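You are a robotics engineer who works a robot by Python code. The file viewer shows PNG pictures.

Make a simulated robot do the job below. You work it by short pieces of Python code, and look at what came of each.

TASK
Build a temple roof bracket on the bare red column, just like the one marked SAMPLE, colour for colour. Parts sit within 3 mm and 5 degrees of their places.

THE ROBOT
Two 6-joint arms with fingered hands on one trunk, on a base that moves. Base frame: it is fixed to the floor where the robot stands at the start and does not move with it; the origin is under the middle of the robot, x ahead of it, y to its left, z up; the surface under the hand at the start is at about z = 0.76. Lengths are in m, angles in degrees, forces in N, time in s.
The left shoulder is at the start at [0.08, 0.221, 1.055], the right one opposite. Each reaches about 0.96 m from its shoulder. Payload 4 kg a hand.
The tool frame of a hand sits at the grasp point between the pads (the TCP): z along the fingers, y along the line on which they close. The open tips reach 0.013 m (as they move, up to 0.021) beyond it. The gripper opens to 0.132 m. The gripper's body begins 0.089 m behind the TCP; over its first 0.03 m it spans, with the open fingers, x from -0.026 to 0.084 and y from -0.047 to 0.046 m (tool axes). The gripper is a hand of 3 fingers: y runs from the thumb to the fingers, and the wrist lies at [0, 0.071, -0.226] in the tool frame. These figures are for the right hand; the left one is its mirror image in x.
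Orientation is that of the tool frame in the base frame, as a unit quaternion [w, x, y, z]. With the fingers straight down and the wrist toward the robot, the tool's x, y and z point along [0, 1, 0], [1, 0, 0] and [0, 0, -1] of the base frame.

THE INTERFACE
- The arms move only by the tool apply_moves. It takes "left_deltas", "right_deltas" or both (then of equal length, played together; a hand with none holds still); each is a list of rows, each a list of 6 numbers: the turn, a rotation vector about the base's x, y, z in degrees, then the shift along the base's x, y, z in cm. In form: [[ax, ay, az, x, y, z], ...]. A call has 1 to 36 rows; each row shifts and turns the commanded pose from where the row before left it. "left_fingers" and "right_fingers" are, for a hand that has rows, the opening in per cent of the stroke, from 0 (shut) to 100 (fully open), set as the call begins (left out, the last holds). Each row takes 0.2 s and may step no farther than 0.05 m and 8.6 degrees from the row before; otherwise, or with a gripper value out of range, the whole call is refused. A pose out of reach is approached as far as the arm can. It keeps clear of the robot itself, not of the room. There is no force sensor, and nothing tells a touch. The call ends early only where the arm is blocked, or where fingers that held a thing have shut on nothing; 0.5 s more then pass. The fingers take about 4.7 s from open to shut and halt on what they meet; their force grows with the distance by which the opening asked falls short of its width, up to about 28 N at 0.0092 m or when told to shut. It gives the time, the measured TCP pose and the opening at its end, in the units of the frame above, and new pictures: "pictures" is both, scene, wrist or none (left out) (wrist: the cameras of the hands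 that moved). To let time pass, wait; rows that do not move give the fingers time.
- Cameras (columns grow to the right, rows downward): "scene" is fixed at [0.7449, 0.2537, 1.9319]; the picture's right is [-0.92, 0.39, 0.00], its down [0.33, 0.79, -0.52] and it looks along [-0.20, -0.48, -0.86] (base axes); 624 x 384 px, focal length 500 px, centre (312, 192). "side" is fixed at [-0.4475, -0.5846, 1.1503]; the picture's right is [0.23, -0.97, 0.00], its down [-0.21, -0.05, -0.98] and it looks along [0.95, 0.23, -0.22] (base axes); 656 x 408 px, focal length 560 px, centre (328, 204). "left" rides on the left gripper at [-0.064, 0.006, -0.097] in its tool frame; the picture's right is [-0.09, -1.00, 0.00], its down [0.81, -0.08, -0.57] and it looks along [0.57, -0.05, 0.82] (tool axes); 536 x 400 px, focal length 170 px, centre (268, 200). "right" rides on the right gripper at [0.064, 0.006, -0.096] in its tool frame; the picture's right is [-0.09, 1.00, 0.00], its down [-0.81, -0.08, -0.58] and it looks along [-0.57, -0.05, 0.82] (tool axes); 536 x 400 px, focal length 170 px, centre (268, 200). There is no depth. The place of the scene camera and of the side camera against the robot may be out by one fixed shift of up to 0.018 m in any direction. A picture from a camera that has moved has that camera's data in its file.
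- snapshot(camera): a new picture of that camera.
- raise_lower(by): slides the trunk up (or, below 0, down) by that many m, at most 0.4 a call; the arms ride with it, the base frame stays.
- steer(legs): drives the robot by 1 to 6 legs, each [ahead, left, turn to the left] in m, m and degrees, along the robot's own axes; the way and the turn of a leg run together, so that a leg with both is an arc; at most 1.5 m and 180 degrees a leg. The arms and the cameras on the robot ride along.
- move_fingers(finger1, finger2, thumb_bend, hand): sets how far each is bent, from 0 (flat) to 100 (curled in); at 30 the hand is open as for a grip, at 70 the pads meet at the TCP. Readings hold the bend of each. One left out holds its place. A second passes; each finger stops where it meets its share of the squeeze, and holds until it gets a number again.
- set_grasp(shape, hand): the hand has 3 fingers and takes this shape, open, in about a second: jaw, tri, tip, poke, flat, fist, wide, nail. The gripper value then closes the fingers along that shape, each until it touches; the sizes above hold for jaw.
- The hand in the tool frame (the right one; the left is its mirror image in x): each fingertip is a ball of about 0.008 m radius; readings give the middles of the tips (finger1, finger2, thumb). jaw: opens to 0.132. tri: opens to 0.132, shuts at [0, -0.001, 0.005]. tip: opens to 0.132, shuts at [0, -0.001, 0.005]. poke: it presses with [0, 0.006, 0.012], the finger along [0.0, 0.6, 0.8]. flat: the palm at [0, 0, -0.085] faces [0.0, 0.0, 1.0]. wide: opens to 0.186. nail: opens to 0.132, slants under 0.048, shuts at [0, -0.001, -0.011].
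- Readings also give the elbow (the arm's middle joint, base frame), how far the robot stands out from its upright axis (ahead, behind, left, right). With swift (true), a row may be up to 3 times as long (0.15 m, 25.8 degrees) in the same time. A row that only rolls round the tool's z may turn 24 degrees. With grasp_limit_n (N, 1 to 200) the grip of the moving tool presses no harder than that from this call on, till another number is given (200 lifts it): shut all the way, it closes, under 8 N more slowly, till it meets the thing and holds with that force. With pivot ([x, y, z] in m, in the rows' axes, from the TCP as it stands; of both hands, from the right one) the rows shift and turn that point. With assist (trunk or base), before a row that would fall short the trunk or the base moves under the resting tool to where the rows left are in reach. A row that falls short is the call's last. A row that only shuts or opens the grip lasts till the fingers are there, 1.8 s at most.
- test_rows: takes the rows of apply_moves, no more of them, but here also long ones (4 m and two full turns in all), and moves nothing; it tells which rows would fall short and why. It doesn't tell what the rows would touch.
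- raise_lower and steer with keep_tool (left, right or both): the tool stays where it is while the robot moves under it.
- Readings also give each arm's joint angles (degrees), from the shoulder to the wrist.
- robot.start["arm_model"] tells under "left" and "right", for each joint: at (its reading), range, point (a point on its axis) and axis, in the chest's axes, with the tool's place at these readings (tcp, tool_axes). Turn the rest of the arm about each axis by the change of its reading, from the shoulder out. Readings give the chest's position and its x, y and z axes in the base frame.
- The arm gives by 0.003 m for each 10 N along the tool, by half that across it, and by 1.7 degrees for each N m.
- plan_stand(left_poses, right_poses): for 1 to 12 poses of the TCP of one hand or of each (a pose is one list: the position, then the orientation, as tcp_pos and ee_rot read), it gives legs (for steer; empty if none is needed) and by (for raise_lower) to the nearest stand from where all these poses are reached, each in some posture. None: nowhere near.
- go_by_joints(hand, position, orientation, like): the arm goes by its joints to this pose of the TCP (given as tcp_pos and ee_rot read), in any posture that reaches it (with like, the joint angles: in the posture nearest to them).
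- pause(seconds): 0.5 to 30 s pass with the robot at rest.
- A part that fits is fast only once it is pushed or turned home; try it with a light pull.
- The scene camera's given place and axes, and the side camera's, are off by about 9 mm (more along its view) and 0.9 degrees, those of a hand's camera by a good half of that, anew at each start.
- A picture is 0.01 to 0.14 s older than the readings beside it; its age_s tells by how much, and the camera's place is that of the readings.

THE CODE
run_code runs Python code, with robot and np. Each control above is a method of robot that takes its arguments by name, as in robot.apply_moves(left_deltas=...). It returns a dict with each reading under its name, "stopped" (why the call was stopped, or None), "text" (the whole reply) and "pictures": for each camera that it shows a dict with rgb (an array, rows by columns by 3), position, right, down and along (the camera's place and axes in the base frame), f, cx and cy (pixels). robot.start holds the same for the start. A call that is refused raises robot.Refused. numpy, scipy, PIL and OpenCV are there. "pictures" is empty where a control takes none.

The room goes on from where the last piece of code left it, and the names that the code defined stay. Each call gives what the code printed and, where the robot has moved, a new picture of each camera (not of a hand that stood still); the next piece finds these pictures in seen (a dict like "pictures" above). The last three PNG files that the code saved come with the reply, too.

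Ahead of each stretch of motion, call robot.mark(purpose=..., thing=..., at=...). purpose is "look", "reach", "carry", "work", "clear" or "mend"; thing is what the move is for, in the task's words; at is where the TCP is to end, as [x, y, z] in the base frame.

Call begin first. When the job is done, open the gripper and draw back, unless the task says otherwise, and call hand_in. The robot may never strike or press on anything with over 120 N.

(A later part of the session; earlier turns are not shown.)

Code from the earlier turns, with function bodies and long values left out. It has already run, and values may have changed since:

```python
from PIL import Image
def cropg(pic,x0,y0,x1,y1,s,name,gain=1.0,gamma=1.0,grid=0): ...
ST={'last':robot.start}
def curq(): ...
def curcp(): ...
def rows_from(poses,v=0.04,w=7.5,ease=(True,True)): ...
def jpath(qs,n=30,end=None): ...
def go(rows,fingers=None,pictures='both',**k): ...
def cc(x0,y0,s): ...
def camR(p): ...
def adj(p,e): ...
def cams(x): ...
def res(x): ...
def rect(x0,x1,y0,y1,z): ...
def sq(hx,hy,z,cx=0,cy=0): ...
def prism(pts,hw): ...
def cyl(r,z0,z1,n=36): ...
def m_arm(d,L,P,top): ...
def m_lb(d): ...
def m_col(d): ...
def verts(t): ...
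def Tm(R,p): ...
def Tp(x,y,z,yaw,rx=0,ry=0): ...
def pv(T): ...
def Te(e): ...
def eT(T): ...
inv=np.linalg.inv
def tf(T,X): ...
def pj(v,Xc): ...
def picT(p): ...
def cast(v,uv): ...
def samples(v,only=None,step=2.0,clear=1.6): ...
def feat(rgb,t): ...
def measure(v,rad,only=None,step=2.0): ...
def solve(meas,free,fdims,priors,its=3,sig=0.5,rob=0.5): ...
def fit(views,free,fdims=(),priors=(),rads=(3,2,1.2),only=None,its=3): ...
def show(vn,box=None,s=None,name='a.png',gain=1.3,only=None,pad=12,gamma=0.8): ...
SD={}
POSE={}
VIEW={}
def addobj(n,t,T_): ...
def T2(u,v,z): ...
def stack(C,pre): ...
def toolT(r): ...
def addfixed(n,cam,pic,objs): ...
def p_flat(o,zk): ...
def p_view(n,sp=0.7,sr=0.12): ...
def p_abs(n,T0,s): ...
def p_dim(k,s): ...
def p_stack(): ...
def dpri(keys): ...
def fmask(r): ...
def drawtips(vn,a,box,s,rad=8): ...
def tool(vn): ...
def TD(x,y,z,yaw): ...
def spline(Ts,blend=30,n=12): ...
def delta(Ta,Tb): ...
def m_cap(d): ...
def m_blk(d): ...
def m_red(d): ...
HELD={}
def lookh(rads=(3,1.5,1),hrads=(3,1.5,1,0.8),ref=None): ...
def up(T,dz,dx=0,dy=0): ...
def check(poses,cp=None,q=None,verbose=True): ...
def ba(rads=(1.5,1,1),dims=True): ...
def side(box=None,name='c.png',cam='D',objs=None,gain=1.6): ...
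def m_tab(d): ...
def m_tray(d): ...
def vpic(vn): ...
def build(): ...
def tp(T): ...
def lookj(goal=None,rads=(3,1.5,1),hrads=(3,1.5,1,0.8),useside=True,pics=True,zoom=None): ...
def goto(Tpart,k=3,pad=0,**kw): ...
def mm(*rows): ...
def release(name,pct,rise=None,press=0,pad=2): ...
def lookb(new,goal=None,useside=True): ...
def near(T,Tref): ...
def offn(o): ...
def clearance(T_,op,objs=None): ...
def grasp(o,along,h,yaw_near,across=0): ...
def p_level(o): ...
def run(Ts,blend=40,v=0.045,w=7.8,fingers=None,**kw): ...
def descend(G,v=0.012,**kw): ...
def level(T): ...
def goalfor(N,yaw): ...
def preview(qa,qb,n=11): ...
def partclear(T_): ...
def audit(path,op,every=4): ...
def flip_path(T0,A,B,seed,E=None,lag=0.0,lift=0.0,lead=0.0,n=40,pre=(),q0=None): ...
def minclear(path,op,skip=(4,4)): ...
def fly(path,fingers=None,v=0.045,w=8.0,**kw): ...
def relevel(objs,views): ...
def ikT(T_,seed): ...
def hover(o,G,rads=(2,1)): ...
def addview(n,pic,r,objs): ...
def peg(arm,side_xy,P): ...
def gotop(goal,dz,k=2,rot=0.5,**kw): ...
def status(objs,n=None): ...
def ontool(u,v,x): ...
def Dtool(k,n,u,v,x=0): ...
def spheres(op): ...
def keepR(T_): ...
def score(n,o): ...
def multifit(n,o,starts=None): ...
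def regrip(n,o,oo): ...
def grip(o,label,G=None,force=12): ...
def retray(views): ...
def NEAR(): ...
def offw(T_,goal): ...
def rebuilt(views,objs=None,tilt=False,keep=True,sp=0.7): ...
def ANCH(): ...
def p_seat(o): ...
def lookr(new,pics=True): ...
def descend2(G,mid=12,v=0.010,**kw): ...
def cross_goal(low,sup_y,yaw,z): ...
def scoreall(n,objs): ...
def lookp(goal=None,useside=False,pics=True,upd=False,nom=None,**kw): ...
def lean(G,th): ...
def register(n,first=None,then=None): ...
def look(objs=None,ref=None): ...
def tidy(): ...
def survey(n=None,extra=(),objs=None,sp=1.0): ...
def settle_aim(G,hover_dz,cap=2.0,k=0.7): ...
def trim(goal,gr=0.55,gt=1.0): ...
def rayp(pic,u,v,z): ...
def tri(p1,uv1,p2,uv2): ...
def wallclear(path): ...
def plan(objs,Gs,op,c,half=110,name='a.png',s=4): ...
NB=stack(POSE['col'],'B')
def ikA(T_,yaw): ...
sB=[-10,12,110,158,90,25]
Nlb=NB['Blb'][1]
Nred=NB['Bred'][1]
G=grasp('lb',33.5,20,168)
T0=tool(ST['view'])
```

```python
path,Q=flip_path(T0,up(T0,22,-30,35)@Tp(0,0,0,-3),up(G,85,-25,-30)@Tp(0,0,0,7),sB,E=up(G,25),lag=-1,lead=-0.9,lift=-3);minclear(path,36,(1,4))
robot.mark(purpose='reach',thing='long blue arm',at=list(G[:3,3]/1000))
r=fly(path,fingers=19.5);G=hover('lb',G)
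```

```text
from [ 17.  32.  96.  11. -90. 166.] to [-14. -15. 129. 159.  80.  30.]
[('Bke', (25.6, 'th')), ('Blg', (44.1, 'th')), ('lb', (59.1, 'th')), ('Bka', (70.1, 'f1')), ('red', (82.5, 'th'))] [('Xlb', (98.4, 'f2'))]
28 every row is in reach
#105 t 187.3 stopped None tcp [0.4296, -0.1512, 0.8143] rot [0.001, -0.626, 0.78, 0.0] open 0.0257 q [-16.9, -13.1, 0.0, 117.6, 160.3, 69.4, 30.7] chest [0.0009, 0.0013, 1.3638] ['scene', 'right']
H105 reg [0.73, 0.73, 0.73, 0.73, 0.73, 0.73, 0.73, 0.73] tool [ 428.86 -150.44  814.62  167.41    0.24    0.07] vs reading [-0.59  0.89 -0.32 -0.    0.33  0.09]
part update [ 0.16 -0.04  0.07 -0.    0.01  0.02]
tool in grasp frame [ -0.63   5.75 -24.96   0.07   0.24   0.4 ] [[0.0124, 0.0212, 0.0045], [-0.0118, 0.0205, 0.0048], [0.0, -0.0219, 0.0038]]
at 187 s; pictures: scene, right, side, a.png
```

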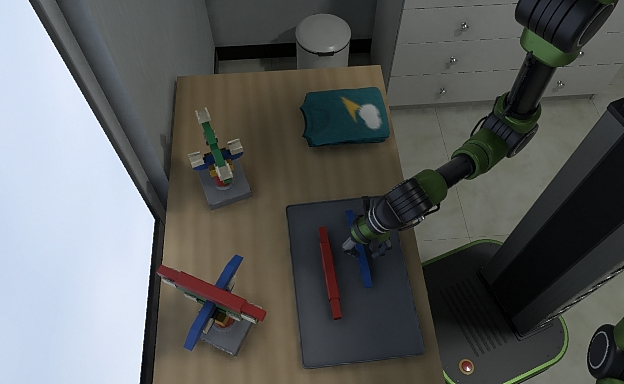

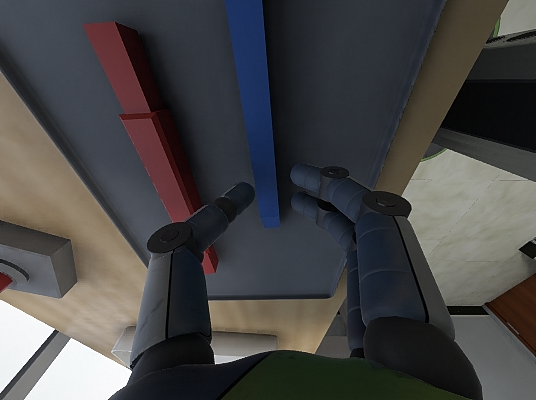

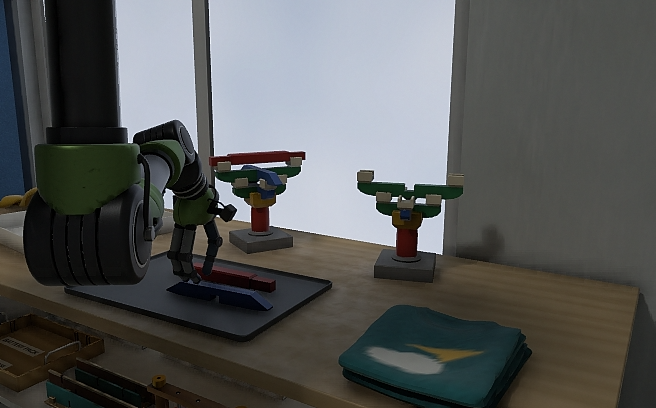

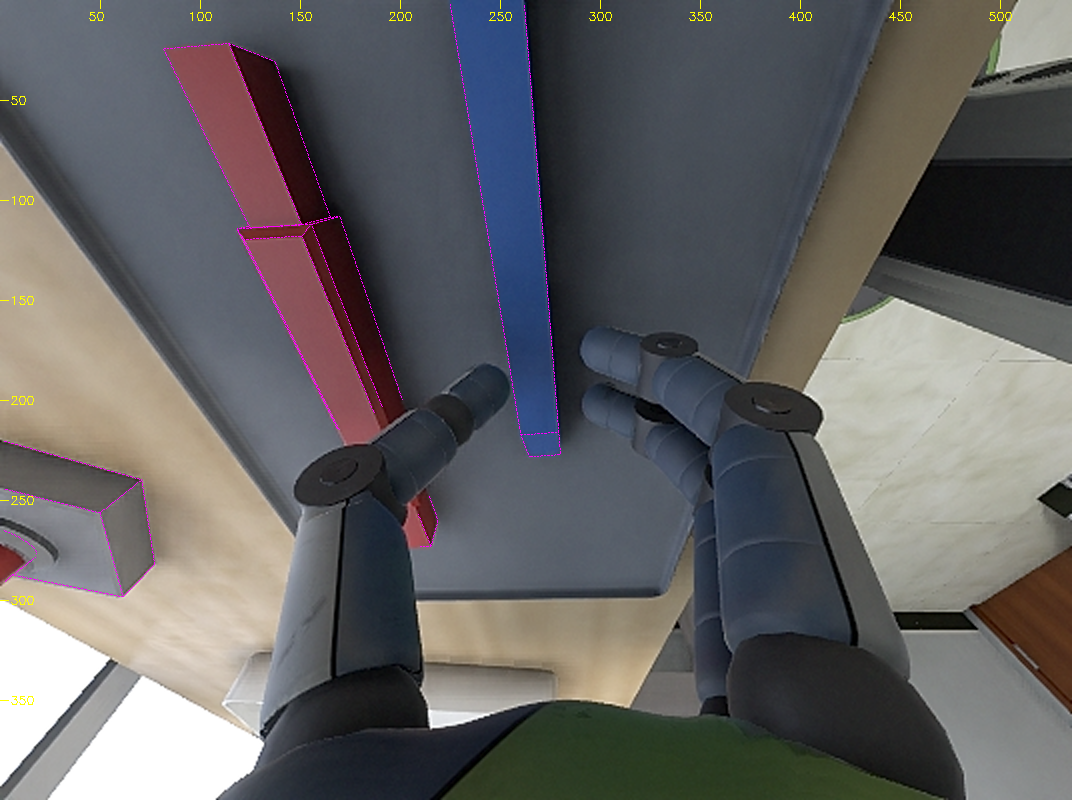

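```python
P0=POSE['lb'].copy()
for vs in (['H73','H74','H75'],['H82','H83','H84'],['H94','H95'],['H105'],['H73','H74','H82','H83','H94','H95','H105']):
    POSE['lb']=P0.copy();st=fit(vs,['lb'],[],[p_flat('lb','ztray'),p_abs('lb',P0,[2,2,2,2,2,3])],only=['lb'],rads=(2,1));print(vs,eT(inv(P0)@POSE['lb']).round(2),SD['lb'].round(2))
G=grasp('lb',33.5,20,168)
descend2(settle_aim(G,25),mid=16);n=look();print(eT(inv(G)@tool(n)).round(2),clearance(tool(n),25.7));show(n,(150,60,400,300),4,name='a.png');
```

```text
['H73', 'H74', 'H75'] [-0.08  0.26 -0.02  0.   -0.01 -0.13] [0.05 0.09 0.05 0.02 0.02 0.06]
['H82', 'H83', 'H84'] [-1.15 -0.26 -0.01  0.   -0.    0.05] [0.57 0.24 0.05 0.02 0.02 0.27]
['H94', 'H95'] [-0.7  -0.25 -0.01  0.   -0.01  0.12] [0.15 0.17 0.05 0.02 0.02 0.16]
['H105'] [ 0.  0. -0. -0.  0.  0.] [0.27 0.03 0.05 0.02 0.02 0.04]
['H73', 'H74', 'H82', 'H83', 'H94', 'H95', 'H105'] [-0.03  0.   -0.11 -0.01  0.01  0.02] [0.05 0.02 0.02 0.02 0.02 0.02]
#106 t 188.9 stopped None tcp [0.4362, -0.152, 0.7885] rot [0.001, -0.628, 0.778, 0.001] open 0.0257 q [-16.2, -12.8, 0.0, 113.0, 160.4, 65.0, 31.0] chest [0.0011, 0.0013, 1.3638] ['scene', 'right']
H106 reg [0.74, 0.74, 0.74, 0.74, 0.74, 0.28, 0.74, 0.74] tool [ 434.94 -152.33  788.67  167.91    0.23    0.08] vs reading [ 0.59  1.17 -0.17  0.1   0.39 -0.09]
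[-0.09 -0.61  0.88  0.08  0.23 -0.09] {'lb': (3.8, 'f1'), 'tray': (11.5, 'f2'), 'tab': (15.2, 'f2'), 'red': (32.2, 'th'), 'Xcol': (223.9, 'th')}
at 189 s; pictures: scene, right, side, a.png
```

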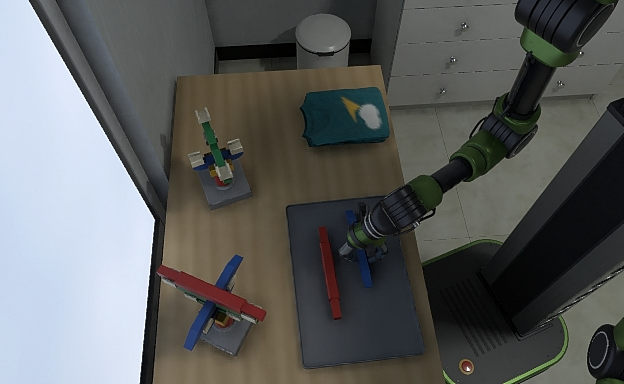

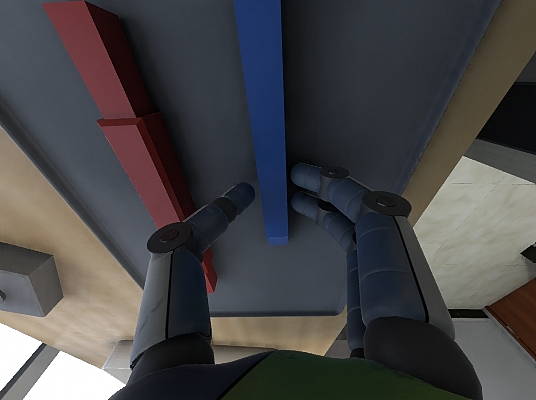

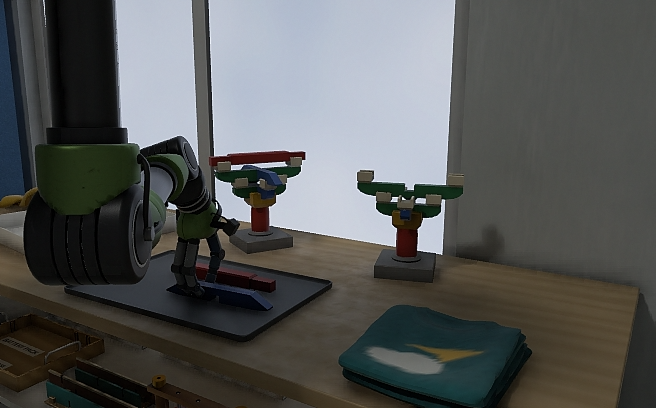

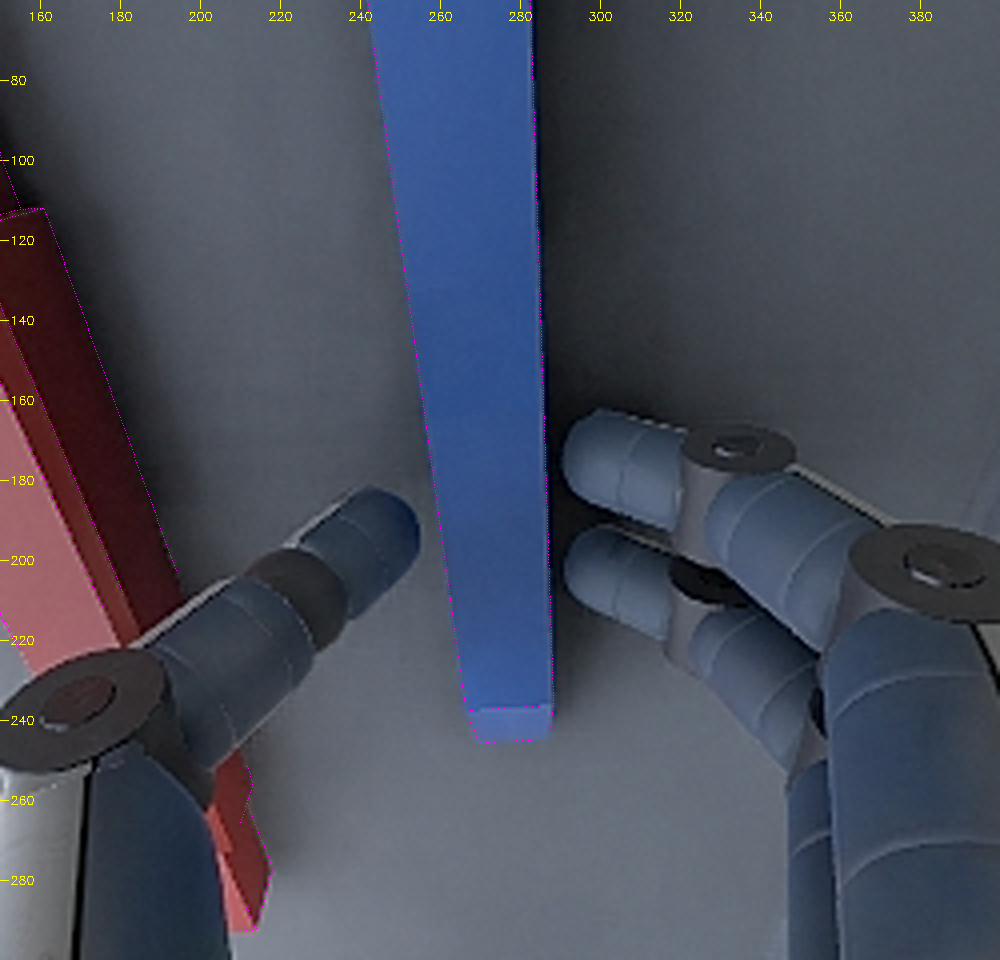

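```python
n=grip('lb','long blue arm',None,force=15)
```

```text
#107 t 190.1 stopped None tcp [0.436, -0.152, 0.7883] rot [0.001, -0.628, 0.778, 0.001] open 0.0155 q [-16.2, -12.8, 0.0, 113.0, 160.4, 65.0, 31.0] chest [0.0011, 0.0013, 1.3638] ['scene', 'right']
[[0.0121, 0.0157, 0.0052], [-0.0123, 0.0153, 0.0052], [0.0007, -0.0145, 0.003]]
H107 reg [0.68, 0.68, 0.68, 0.68, 0.68, 0.31, 0.68, 0.68] tool [ 434.96 -152.65  787.97  167.97    0.14    0.1 ] vs reading [ 0.86  0.88  0.33  0.12  0.31 -0.15]
scores [0.9, 0.9, 0.9, 0.9, 0.9, 0.9, 0.9]
moved [-0.66 -0.69  1.01 -2.07 -0.22 -0.16] sd [0.49 0.34 0.21 0.79 0.22 0.03] {('H107', 'lb@107'): (238, 0.09)} tcp in part [34.  -0.7 22. ]
at 190 s; pictures: scene, right, side, a.png
```

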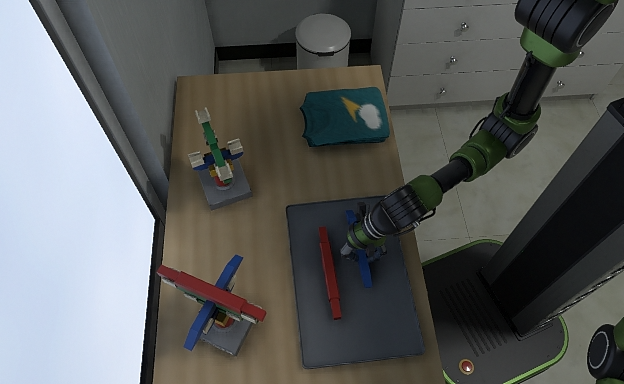

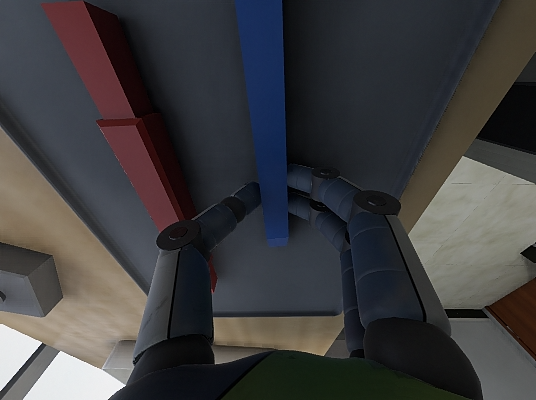

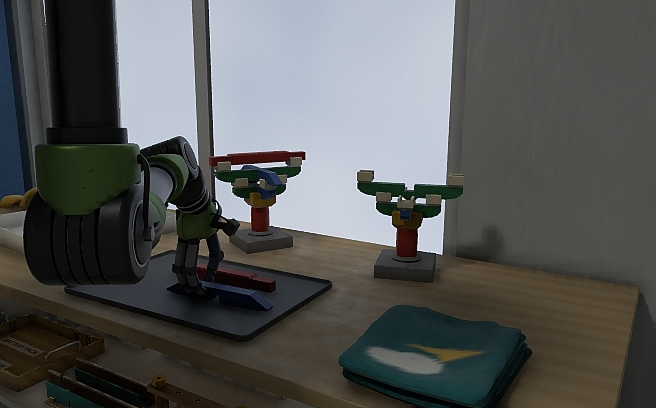

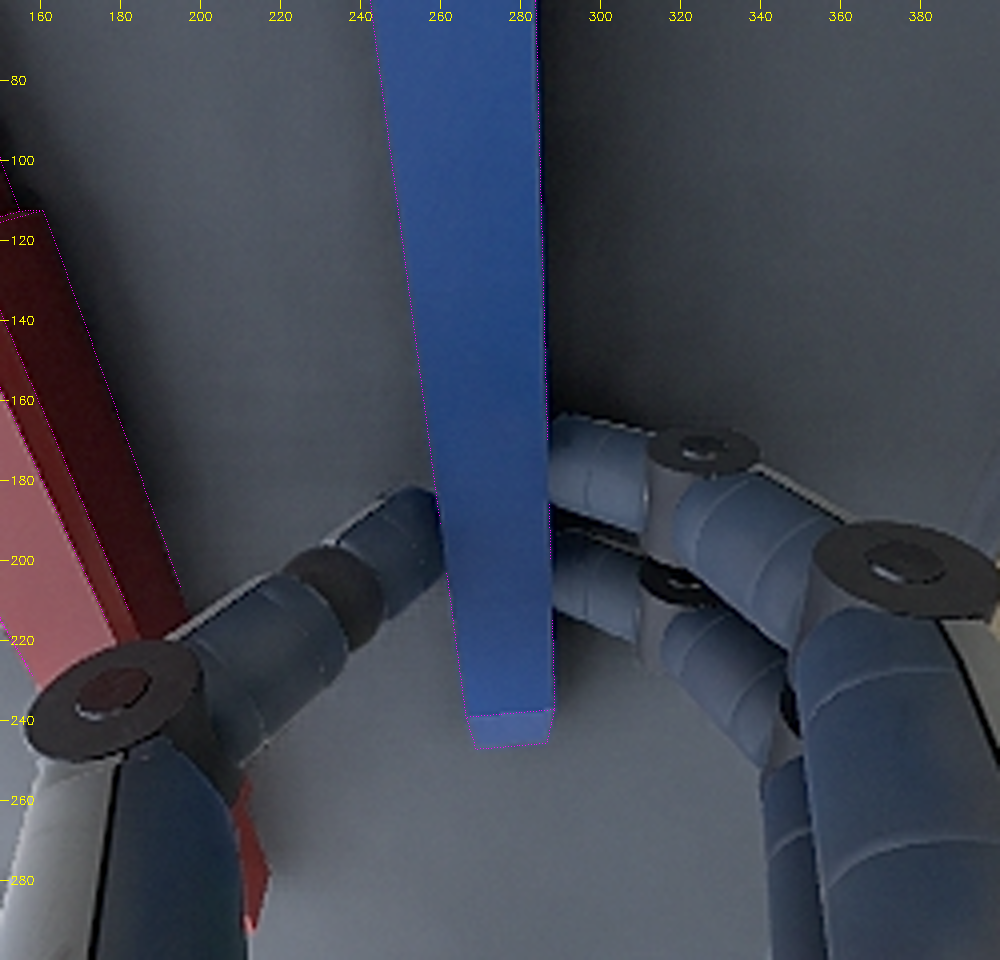

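```python
oo=HELD['obj'];P0=POSE['lb'].copy()
addfixed('D107','D',robot.snapshot(camera='side')['pictures']['side'],VIEW[n]['objs']);VIEW['D107']['skip']=[x for x in VIEW['D107']['objs'] if x!=oo]
for v in ['D93','D97','D104']:
    sk=VIEW[v].get('skip');VIEW[v]['skip']=[x for x in VIEW[v]['objs'] if x!='lb'];POSE['lb']=P0.copy()
    st=fit([v],['lb'],[],[p_abs('lb',P0,[3,.1,3,.1,.1,.1])],only=['lb'],rads=(2,1));print(v,eT(inv(P0)@POSE['lb']).round(2),SD['lb'].round(2),st);VIEW[v]['skip']=sk
POSE['lb']=P0.copy();K=POSE[oo].copy()
st=fit(['D107'],[oo],[],[p_abs(oo,K,[3,.1,3,.1,.1,.1])],only=[oo],rads=(2,1));print('side now',eT(inv(P0)@POSE[oo]).round(2),SD[oo].round(2),st)
POSE[oo]=K.copy();st=fit([n],[oo],[],[p_abs(oo,P0,[.15,3,3,4,1,1])],only=[oo],rads=(1.5,1));print('held',eT(inv(P0)@POSE[oo]).round(2),SD[oo].round(2),st,tf(inv(POSE[oo]),tool(n)[:3,3]).round(2))
HELD['T']=inv(tool(n))@POSE[oo];HELD['T0']=HELD['T'].copy()
print('H106 tcp in part',tf(inv(P0),tool('H106')[:3,3]).round(2))
goal=goalfor(cross_goal('Blg',-0.6,-0.2,Nlb[2,3]),90);Gp=goal@inv(HELD['T']);T0=tool(n);print(tp(Gp),offw(goal,near(Nlb,goal)),clearance(Gp,15))
W=[T0,up(T0,60),TD(560,-330,1000,135),up(Gp,75,-25,25)@Tp(0,0,0,-6),up(Gp,34)];path=spline(W,[0,30,70,30,0]);minclear(path,15,(14,0));check(path);print(len(rows_from(path,v=0.045,w=7.8)),wallclear(path))
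for p,R in path[::5]: T_=Tm(R,p*1000);print((p*1000).round(),round(tp(T_)[3]),list(clearance(T_,15).items())[:1],partclear(T_))
```

```text
D93 [-0.1  -0.    0.39 -0.01  0.   -0.01] [0.29 0.1  0.12 0.1  0.08 0.09] {('D93', 'lb'): (135, 0.11)}
D97 [-0.09 -0.    0.39 -0.01 -0.   -0.02] [0.3  0.1  0.12 0.1  0.07 0.09] {('D97', 'lb'): (138, 0.11)}
D104 [-0.16 -0.    0.37 -0.01  0.01 -0.02] [0.29 0.1  0.12 0.1  0.07 0.09] {('D104', 'lb'): (139, 0.11)}
side now [ 0.31 -0.7   0.84 -2.08 -0.21 -0.16] [0.33 0.1  0.16 0.1  0.08 0.1 ] {('D107', 'lb@107'): (102, 0.14)}
held [-0.04 -0.66  0.83 -2.   -0.   -0.16] [0.14 0.34 0.15 0.8  0.13 0.03] {('H107', 'lb@107'): (239, 0.09)} [33.33 -0.73 22.27]
H106 tcp in part [33.59 -0.61 23.82]
[ 713.35 -494.76  941.58   89.45    0.14   -1.9 ] [-0.53 -0.59  0.   -0.   -0.   -0.2 ] {'Bkc': (0.9, 'th'), 'Blg': (4.3, 'f1'), 'Bka': (13.6, 'f1'), 'Bkb': (18.2, 'th'), 'Bsb': (19.7, 'f2')}
[('Blg', (8.1, 'part')), ('Bke', (18.2, 'part')), ('Bkc', (34.5, 'th')), ('Bka', (39.7, 'f1')), ('Bkb', (41.2, 'th'))] [('Xlb', (121.8, 'part'))]
bad 0 of 78 min [-16. -13.  46. 144.  65.  25.] max [ 18.  54. 123. 163.  98.  69.] end [ 18.  54.  46. 144.  88.  69.]
16 49.0
[ 435. -153.  788.] 168 [('tray', (10.8, 'f2'))] ('tray', 1.0)
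[ 435. -153.  802.] 168 [('tray', (24.4, 'f2'))] ('tray', 14.6)
[ 435. -153.  815.] 168 [('tray', (38.1, 'f2'))] ('tray', 28.2)
[ 437. -155.  838.] 168 [('tray', (60.9, 'f2'))] ('tray', 51.1)
[ 444. -166.  858.] 166 [('red', (69.7, 'th'))] ('tray', 66.1)
[ 470. -203.  891.] 159 [('red', (89.9, 'th'))] ('red', 80.5)
[ 506. -253.  934.] 149 [('red', (132.6, 'f2'))] ('red', 122.5)
[ 539. -300.  973.] 140 [('Bke', (107.2, 'th'))] ('Xlb', 125.1)
[ 575. -345.  997.] 130 [('Bke', (79.5, 'th'))] ('Bke', 84.7)
[ 613. -387. 1007.] 119 [('Bke', (49.3, 'th'))] ('Bke', 24.8)
[ 640. -418. 1010.] 110 [('Bke', (34.9, 'f2'))] ('Bke', 19.9)
[ 668. -448. 1014.] 102 [('Bke', (34.9, 'f2'))] ('Bke', 26.4)
[ 685. -466. 1012.] 95 [('Bke', (40.7, 'f2'))] ('Bke', 40.9)
[ 699. -480. 1000.] 93 [('Blg', (42.1, 'f1'))] ('Blg', 32.1)
[ 705. -487.  989.] 91 [('Blg', (31.3, 'f1'))] ('Blg', 21.1)
[ 711. -492.  979.] 90 [('Blg', (23.4, 'f1'))] ('Blg', 11.8)
at 190 s; pictures: none, as the robot has not moved
```

```python
W=[T0,up(T0,60)@Tp(0,0,0,2),TD(545,-310,1020,131),up(Gp,88,-25,22)@Tp(0,0,0,-5),up(Gp,35)];path=spline(W,[0,30,70,30,0]);b=minclear(path,15,(14,10));Q=check(path)
assert Q[:,3].max()<163 and dict(b)['Bke'][0]>28
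robot.mark(purpose='carry',thing='long blue arm',at=list(Gp[:3,3]/1000))
run(W,blend=[0,30,70,30,0]);n=lookp(goal,upd=True)
```

```text
[('Blg', (34.1, 'part')), ('Bke', (35.0, 'part')), ('tray', (46.6, 'part')), ('red', (60.0, 'th')), ('tab', (60.1, 'f2'))] [('Xlb', (127.1, 'part'))]
bad 0 of 78 min [-16. -13.  46. 144.  65.  28.] max [ 18.  54. 124. 161. 103.  69.] end [ 18.  54.  46. 144.  88.  69.]
bad 0 of 78 min [-16. -13.  46. 144.  65.  28.] max [ 18.  54. 124. 161. 103.  69.] end [ 18.  54.  46. 144.  88.  69.]
15 every row is in reach
#108 t 193.7 stopped None tcp [0.716, -0.4994, 0.9751] rot [0.002, 0.004, 1.0, 0.014] open 0.0156 q [18.6, 54.1, 0.0, 47.1, 144.0, 87.7, 69.0] chest [0.0033, -0.0004, 1.365] ['scene', 'right']
slip in hand [ 0.12 -0.19 -0.56 -0.09 -0.73  0.13] sd [0.5  0.34 0.23 0.78 0.23 0.04] 
H108 reg [0.64, 0.65, 0.64, 0.65, 0.64, 0.65, 0.65, 0.65] tool [ 717.03 -498.7   976.04   89.54    0.03   -1.72] vs reading [-1.03  0.73 -0.91 -0.12  0.25  0.01]
   Bcap off nominal [-0.23 -0.01 -0.    0.01 -0.01  0.14] change [-0.02  0.04 -0.01  0.07] sd [0.11 0.14 0.2 ]
   Bsg off nominal [-0.28 -0.59 -0.02  0.01 -0.   -0.27] change [-0.04 -0.01  0.   -0.01] sd [0.25 0.1  0.16]
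   Bkb off nominal [-0.56 -0.58  0.    0.01 -0.   -1.09] change [-0.04 -0.03  0.   -0.07] sd [0.16 0.09 0.29]
   Bka off nominal [-0.26 -0.56 -0.02  0.01 -0.    0.05] change [-0.02  0.06  0.   -0.02] sd [0.15 0.08 0.26]
   Bsb off nominal [ 0.23 -0.37  0.    0.01 -0.   -0.33] change [ 0.    0.    0.01 -0.16] sd [0.3  0.3  0.41]
   Bkc off nominal [ 0.15 -0.78  0.01  0.01 -0.    0.71] change [ 0.07 -0.03  0.01 -0.18] sd [0.27 0.27 1.24]
   Bkd off nominal [ 0.33 -0.05 -0.02  0.01 -0.01  0.01] change [-0.04  0.08  0.    0.1 ] sd [0.16 0.1  0.29]
   Blg off nominal [-0.46 -1.45 -0.09  0.01  0.02 -0.01] change [-0.01  0.1   0.01 -0.01] sd [0.22 0.09 0.03]
   Bkf off nominal [-0.38 -1.61 -0.1   0.02 -0.    0.46] change [-0.02 -0.11  0.07 -0.03] sd [0.12 0.1  0.15]
   Bke off nominal [-0.08 -1.46 -0.16 -0.   -0.   -0.9 ] change [ 0.01  0.15  0.08 -0.02] sd [0.13 0.08 0.13]
  scores {'Bcap': 0.44, 'Bsg': 0.95, 'Bkb': 0.76, 'Bka': 0.79, 'Bsb': 0.0, 'Bkc': 0.8, 'Bkd': 0.82, 'Blg': 0.72, 'Bkf': 0.65, 'Bke': 0.72}
part - goal (base axes) [ 3.81 -4.16 33.73 -0.28 -0.86  0.2 ] score 0.79
at 194 s; pictures: scene, right, side, a.png, b.png
```

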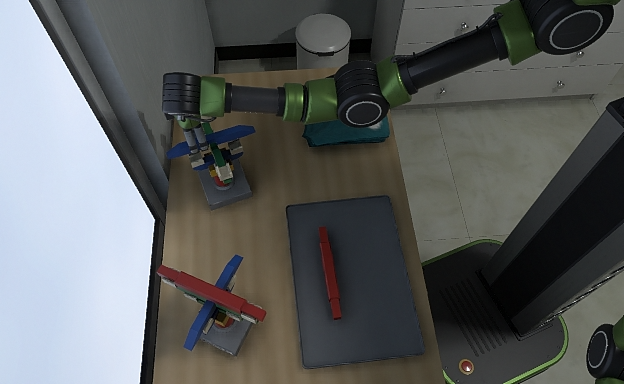

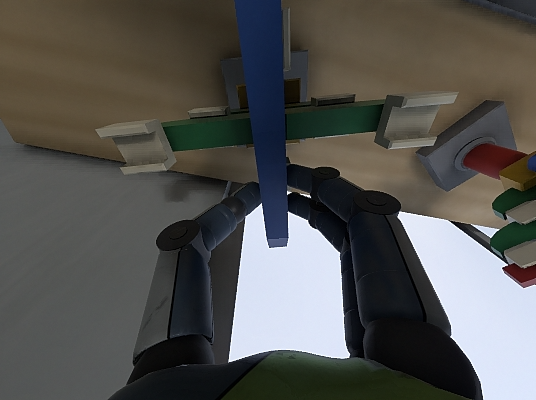

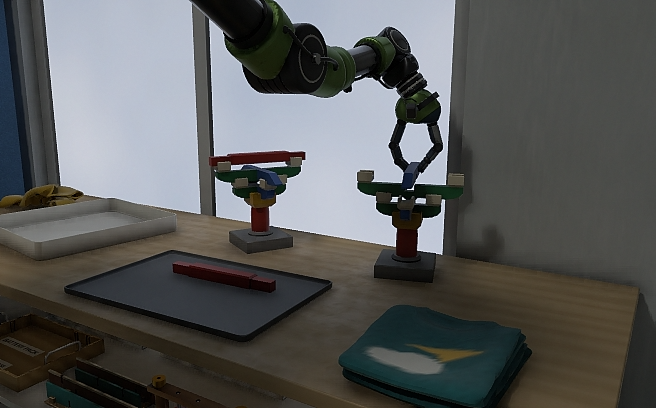

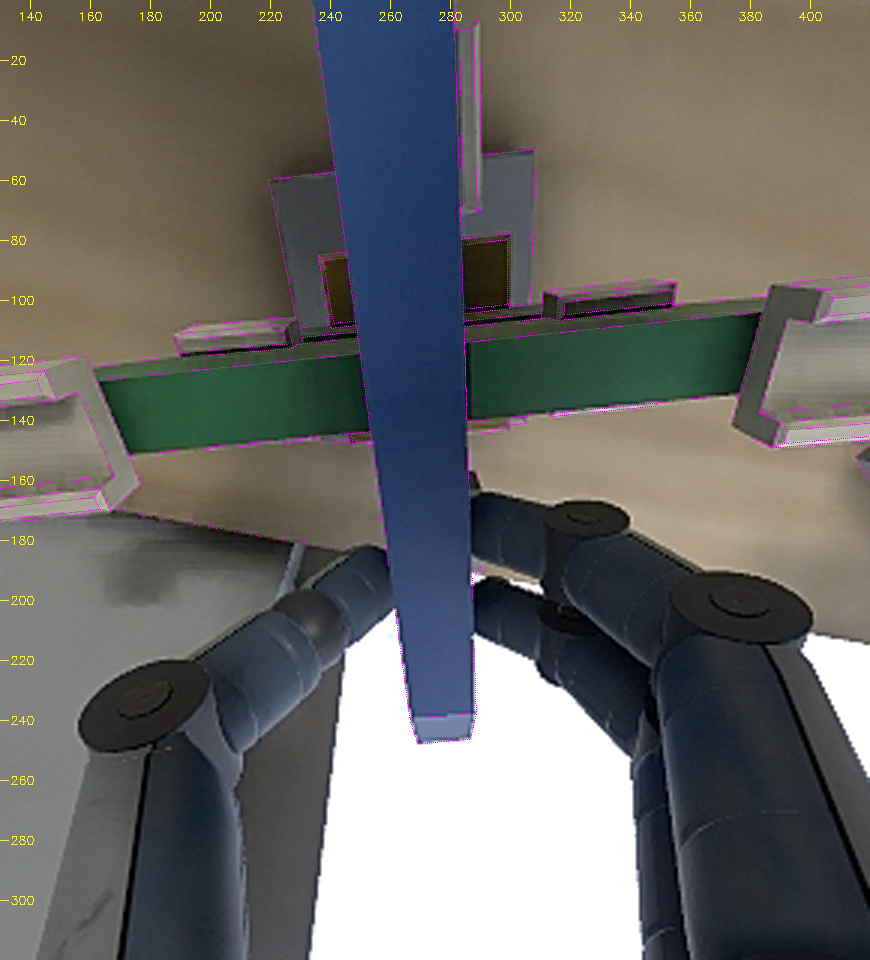

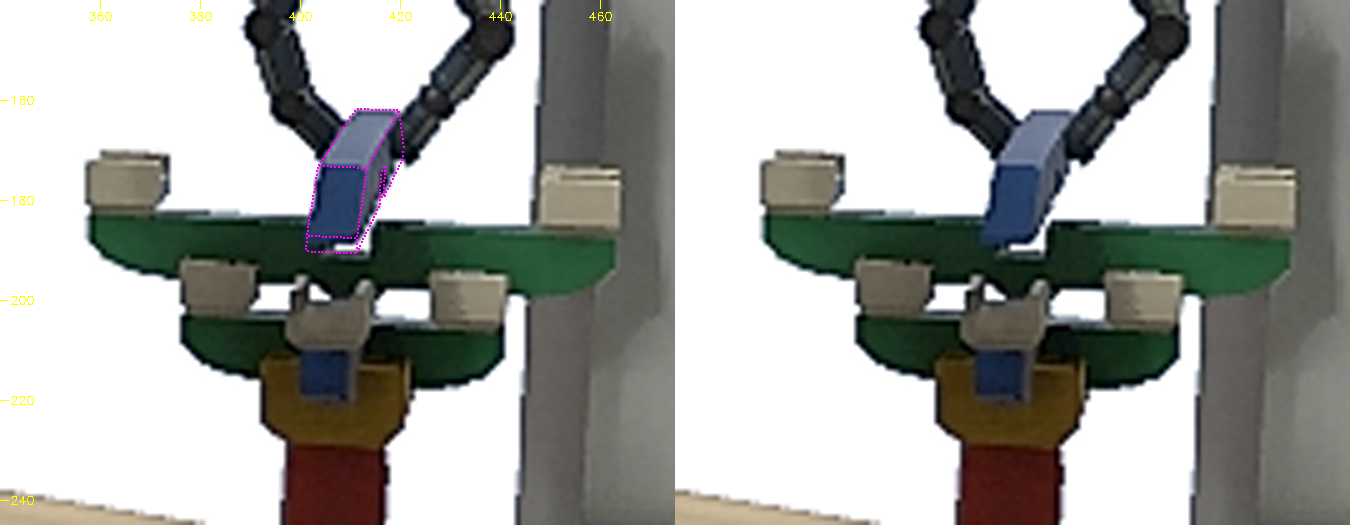

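```python
def scenechk(goal,others=('Blg','Bke','Bkf','Bka')):
    n=ST['view'];k='S'+n[1:];o=HELD['obj'];addfixed(k,'S',robot.snapshot(camera='scene')['pictures']['scene'],VIEW[n]['objs'])
    for x in (o,)+tuple(others):
        K=POSE[x].copy();VIEW[k]['skip']=[y for y in VIEW[k]['objs'] if y!=x]
        st=fit([k],[x],[],[p_abs(x,K,[4,4,.05,.05,.05,.05])],only=[x],rads=(1.5,1));print('  scene sees',x,offw(POSE[x],K)[:2],SD[x][:2].round(2),list(st.values()));POSE[x]=K
    VIEW[k]['skip']=[];return k
k=scenechk(goal);box=(155,105,275,215);Image.fromarray(np.hstack([show(k,box,6,None,1.6),cropg(VIEW[k],*box,6,None,1.6,0.8)])).save('c.png')
goal=goalfor(cross_goal('Blg',-1.1,-0.15,Nlb[2,3]),90);print(offw(POSE[HELD['obj']],goal))
gotop(up(goal,0,1.2,-1.3),28.5,k=2,rot=0.7);n=lookp(goal,pics=False);k=scenechk(goal)
```

```text
scene sees lb@108 [0.   0.33] [0.37 0.19] [(122, 0.09)]
  scene sees Blg [0.26 1.19] [0.67 0.36] [(26, 0.18)]
  scene sees Bke [0.2  0.63] [0.45 0.52] [(24, 0.1)]
  scene sees Bkf [-2.38  0.74] [1.01 0.87] [(10, 0.29)]
  scene sees Bka [-0.54  0.13] [1.4  1.01] [(6, 0.15)]
[ 3.75 -3.66 33.73 -0.28 -0.86  0.15]
step [ 0.19  0.6  -0.15 -2.32  2.2  -5.58]
#109 t 194.5 stopped None tcp [0.7134, -0.4951, 0.9707] rot [-0.004, 0.003, 1.0, 0.017] open 0.0156 q [18.5, 53.4, 0.0, 47.9, 144.0, 88.1, 68.8] chest [0.0035, -0.0005, 1.365] ['scene', 'right']
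slip in hand [-0.1   0.03  0.1   0.05 -0.   -0.02] sd [0.5  0.34 0.23 0.79 0.23 0.04] 
H109 reg [0.71, 0.71, 0.71, 0.71, 0.71, 0.71, 0.71, 0.71] tool [ 713.72 -495.21  971.32   89.56    0.42   -1.87] vs reading [-0.32 -0.08 -0.63  0.08 -0.05  0.08]
part - goal (base axes) [ 0.21 -0.19 29.44 -0.08 -0.45  0.18] score 0.78
  scene sees lb@109 [0.08 0.36] [0.36 0.19] [(127, 0.14)]
  scene sees Blg [0.04 1.13] [0.76 0.41] [(23, 0.17)]
  scene sees Bke [0.2  0.64] [0.45 0.52] [(24, 0.08)]
  scene sees Bkf [1.   1.71] [1.02 1.58] [(8, 0.26)]
  scene sees Bka [-0.5   0.24] [1.43 1.01] [(6, 0.16)]
at 194 s; pictures: scene, right, side, c.png
```

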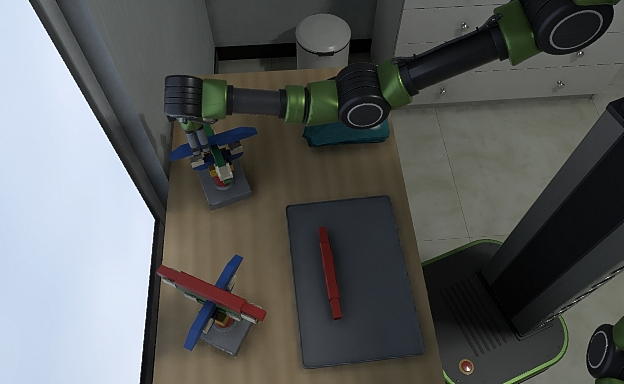

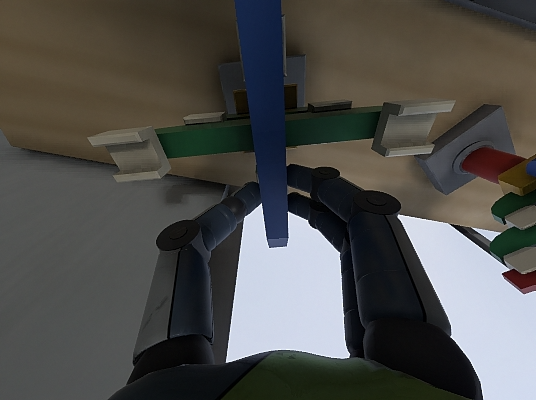

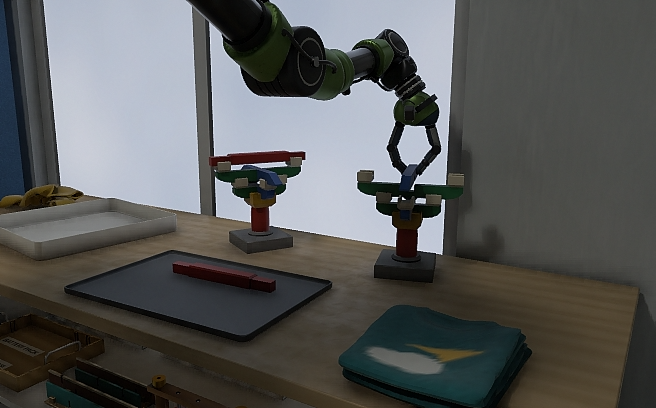

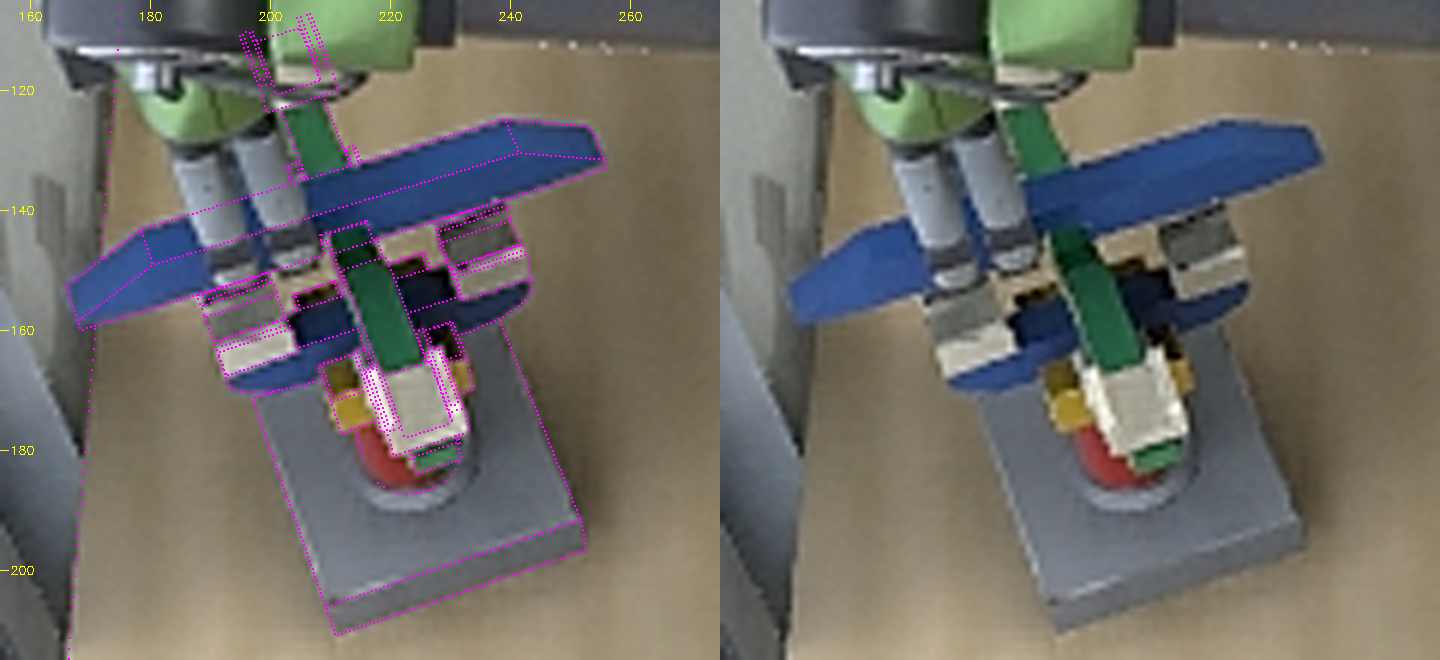

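```python
go([[0,0.1,-0.05,0,0,-0.35]]*2);n=lookp(goal,pics=True);status(['Blg','Bke','Bkf'])
```

```text
#110 t 195.3 stopped None tcp [0.7138, -0.4942, 0.9646] rot [-0.008, 0.007, 1.0, 0.019] open 0.0158 q [18.4, 53.9, 0.0, 45.7, 143.9, 87.6, 69.8] chest [0.0036, -0.0005, 1.365] ['scene', 'right']
slip in hand [ 0.08 -0.07 -0.01 -0.03  0.12  0.07] sd [0.52 0.35 0.26 0.81 0.25 0.04] 
H110 reg [0.71, 0.71, 0.71, 0.71, 0.71, 0.71, 0.71, 0.71] tool [ 713.78 -494.48  964.76   89.05    0.98   -2.08] vs reading [ 0.02 -0.27 -0.17  0.08  0.04  0.13]
part - goal (base axes) [ 0.14  0.84 23.2   0.11  0.22 -0.24] score 0.83
   Blg moved [ 0.3   0.03 -0.32  0.21  0.01  0.01]
   Bke moved [-0.17  0.   -0.25 -0.01 -0.13  0.02]
   Bkf moved [ 0.    0.   -0.14 -0.1   0.25 -0.  ]
at 195 s; pictures: scene, right, side, a.png, b.png
```

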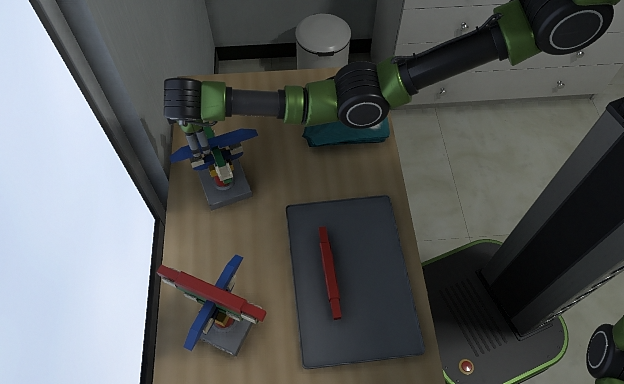

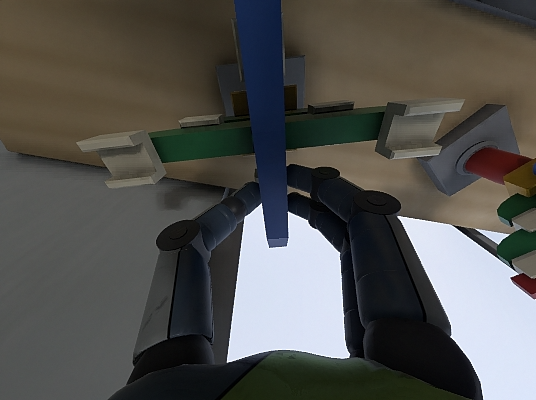

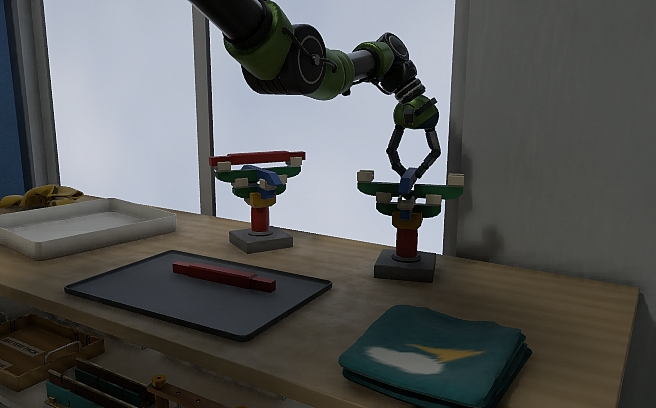

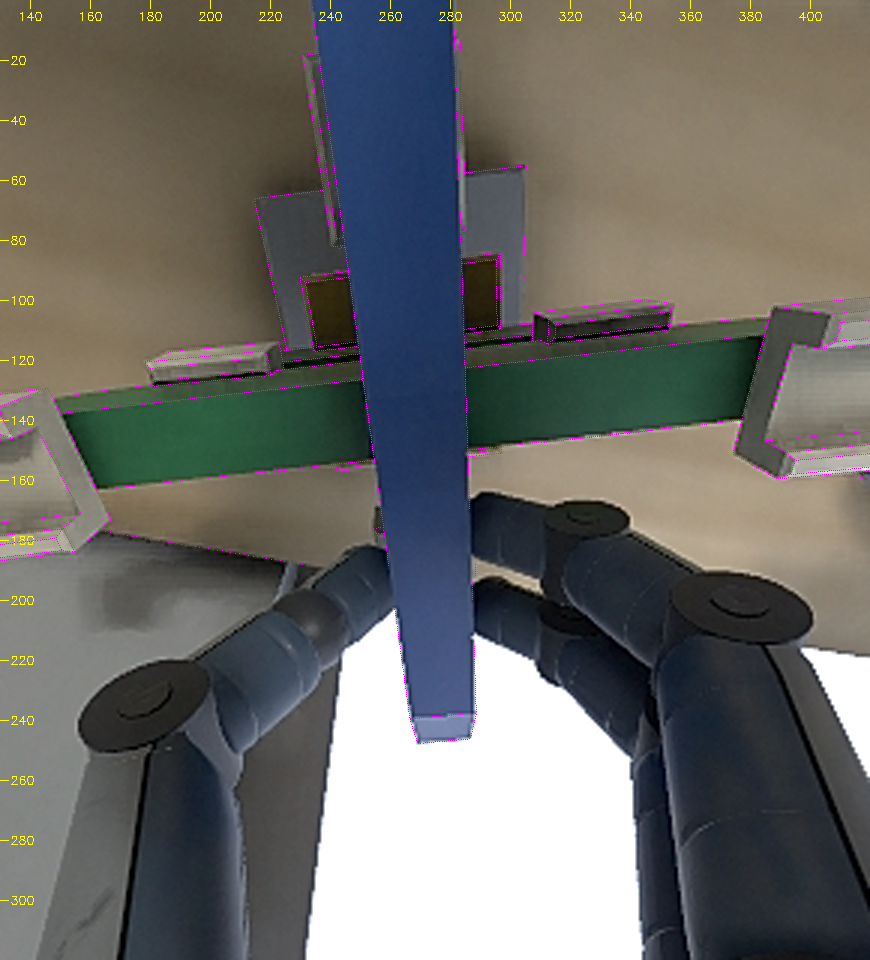

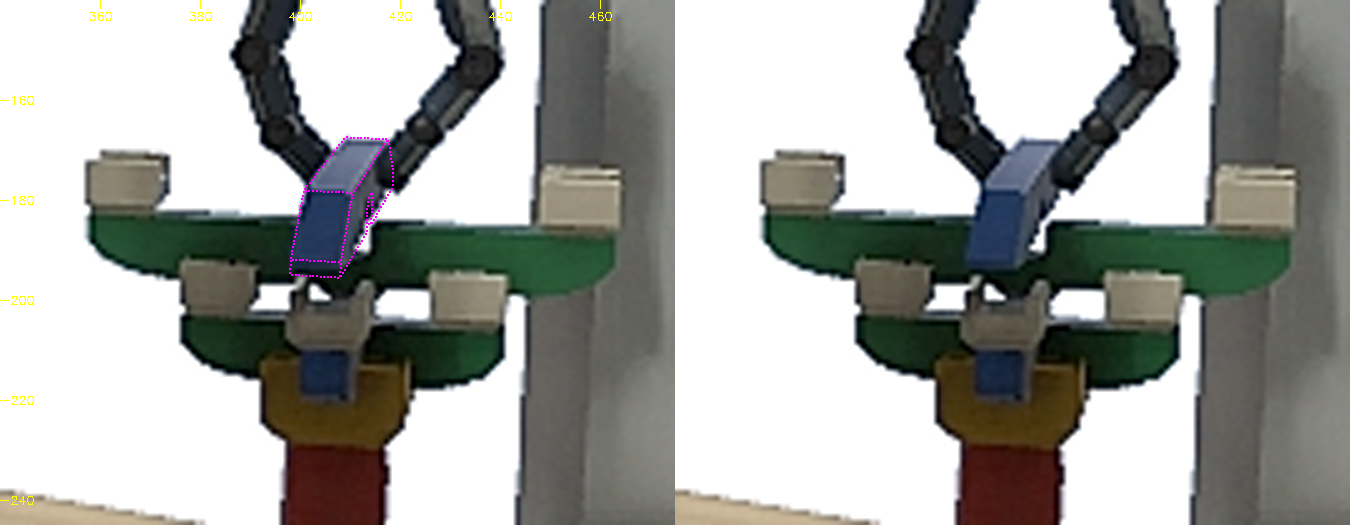

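```python
go(mm((-0.05,-0.4,-4),(-0.05,-0.35,-4)));n=lookp(goal,pics=False);status(['Blg','Bke','Bkf'])
```

```text
#111 t 196.1 stopped None tcp [0.7122, -0.4952, 0.9552] rot [-0.008, 0.007, 1.0, 0.019] open 0.0154 q [18.5, 53.5, 0.0, 45.2, 143.9, 86.8, 70.4] chest [0.0035, -0.0005, 1.365] ['scene', 'right']
slip in hand [-0.16  0.05 -0.15  0.32 -0.37 -0.11] sd [0.48 0.34 0.23 0.79 0.23 0.04] 
H111 reg [0.46, 0.46, 0.46, 0.46, 0.46, 0.46, 0.47, 0.46] tool [ 712.78 -494.83  956.11   89.08    1.     -2.12] vs reading [-0.56  0.41 -0.9   0.05  0.07  0.1 ]
part - goal (base axes) [-1.03  0.54 14.41  0.46 -0.13 -0.33] score 0.86
   Blg moved [ 0.33  0.2  -0.45 -0.55 -0.04  0.23]
   Bke moved [-0.52  0.59 -0.38  1.53  0.1  -0.5 ]
   Bkf moved [ 0.04 -0.27 -0.1   0.66  0.28  0.2 ]
at 196 s; pictures: scene, right, side
```

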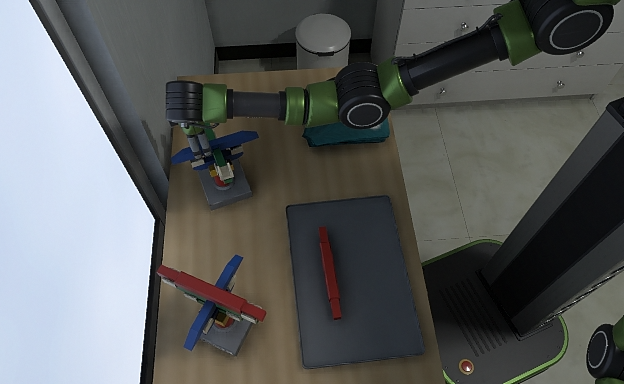

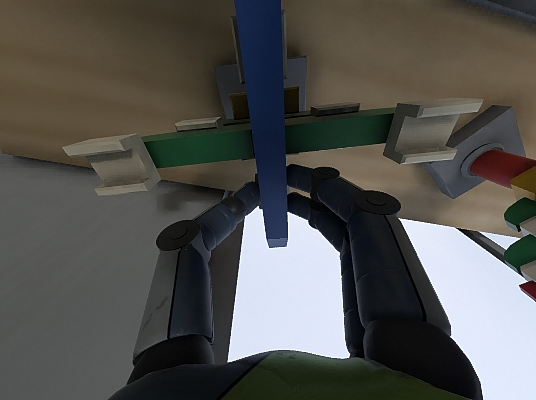

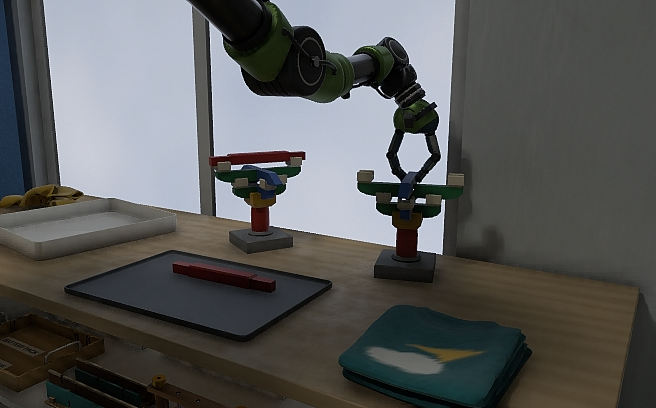

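```python
survey(n);print(offw(POSE[HELD['obj']],near(Nlb,POSE[HELD['obj']])));k=scenechk(goal,('Blg','Bke'))
show(n,(50,0,490,280),3,name='a.png');box=(340,140,475,245);kk='D'+n[1:]
Image.fromarray(np.hstack([show(kk,box,5,None,1.6),cropg(VIEW[kk],*box,5,None,1.6,0.8)])).save('b.png')
```

```text
Bcap off nominal [-0.13 -0.05 -0.03  0.01 -0.    0.07] change [ 0.1  -0.04 -0.02 -0.07] sd [0.12 0.14 0.25]
   Bsg off nominal [-0.45 -0.74 -0.02  0.   -0.01 -0.21] change [ 0.06  0.05 -0.   -0.07] sd [0.25 0.12 0.19]
   Bkb off nominal [-1.09 -0.82 -0.02  0.01 -0.02 -0.8 ] change [ 0.07 -0.09  0.01 -0.03] sd [0.15 0.09 0.24]
   Bka off nominal [-0.91 -0.75 -0.05  0.01 -0.02  0.09] change [ 0.15  0.09  0.03 -0.07] sd [0.16 0.08 0.3 ]
   Bsb off nominal [ 0.22 -0.37 -0.    0.01 -0.01 -0.37] change [-0.   -0.   -0.   -0.04] sd [0.3  0.3  0.41]
   Bkc off nominal [ 0.18 -0.78  0.01  0.01 -0.    0.71] change [ 0.04 -0.   -0.   -0.  ] sd [0.26 0.21 0.92]
   Bkd off nominal [ 0.2  -0.14 -0.04  0.01 -0.01 -0.1 ] change [-0.08  0.07  0.07 -0.09] sd [0.11 0.09 0.18]
   Blg off nominal [-1.41 -1.38 -0.14  0.01 -0.06  0.18] change [0.14 0.21 0.05 0.01] sd [0.18 0.09 0.03]
   Bkf off nominal [-1.45 -1.84 -0.04  0.02 -0.05  0.59] change [ 0.15 -0.21  0.17 -0.04] sd [0.11 0.1  0.12]
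   Bke off nominal [-1.73 -1.4  -0.04  0.   -0.07 -0.57] change [-0.21  0.17  0.28 -1.12] sd [0.12 0.08 0.11]
  scores {'Bcap': 0.39, 'Bsg': 0.77, 'Bkb': 0.83, 'Bka': 0.76, 'Bsb': 0.0, 'Bkc': 0.71, 'Bkd': 0.76, 'Blg': 0.61, 'Bkf': 0.62, 'Bke': 0.67}
[-1.86 -0.63 14.7   0.44 -0.1  -0.52]
  scene sees lb@111 [0.09 0.68] [0.48 0.2 ] [(106, 0.11)]
  scene sees Blg [-0.29  1.07] [0.79 0.41] [(17, 0.08)]
  scene sees Bke [0.36 0.56] [0.42 0.51] [(25, 0.08)]
at 196 s; pictures: a.png, b.png
```

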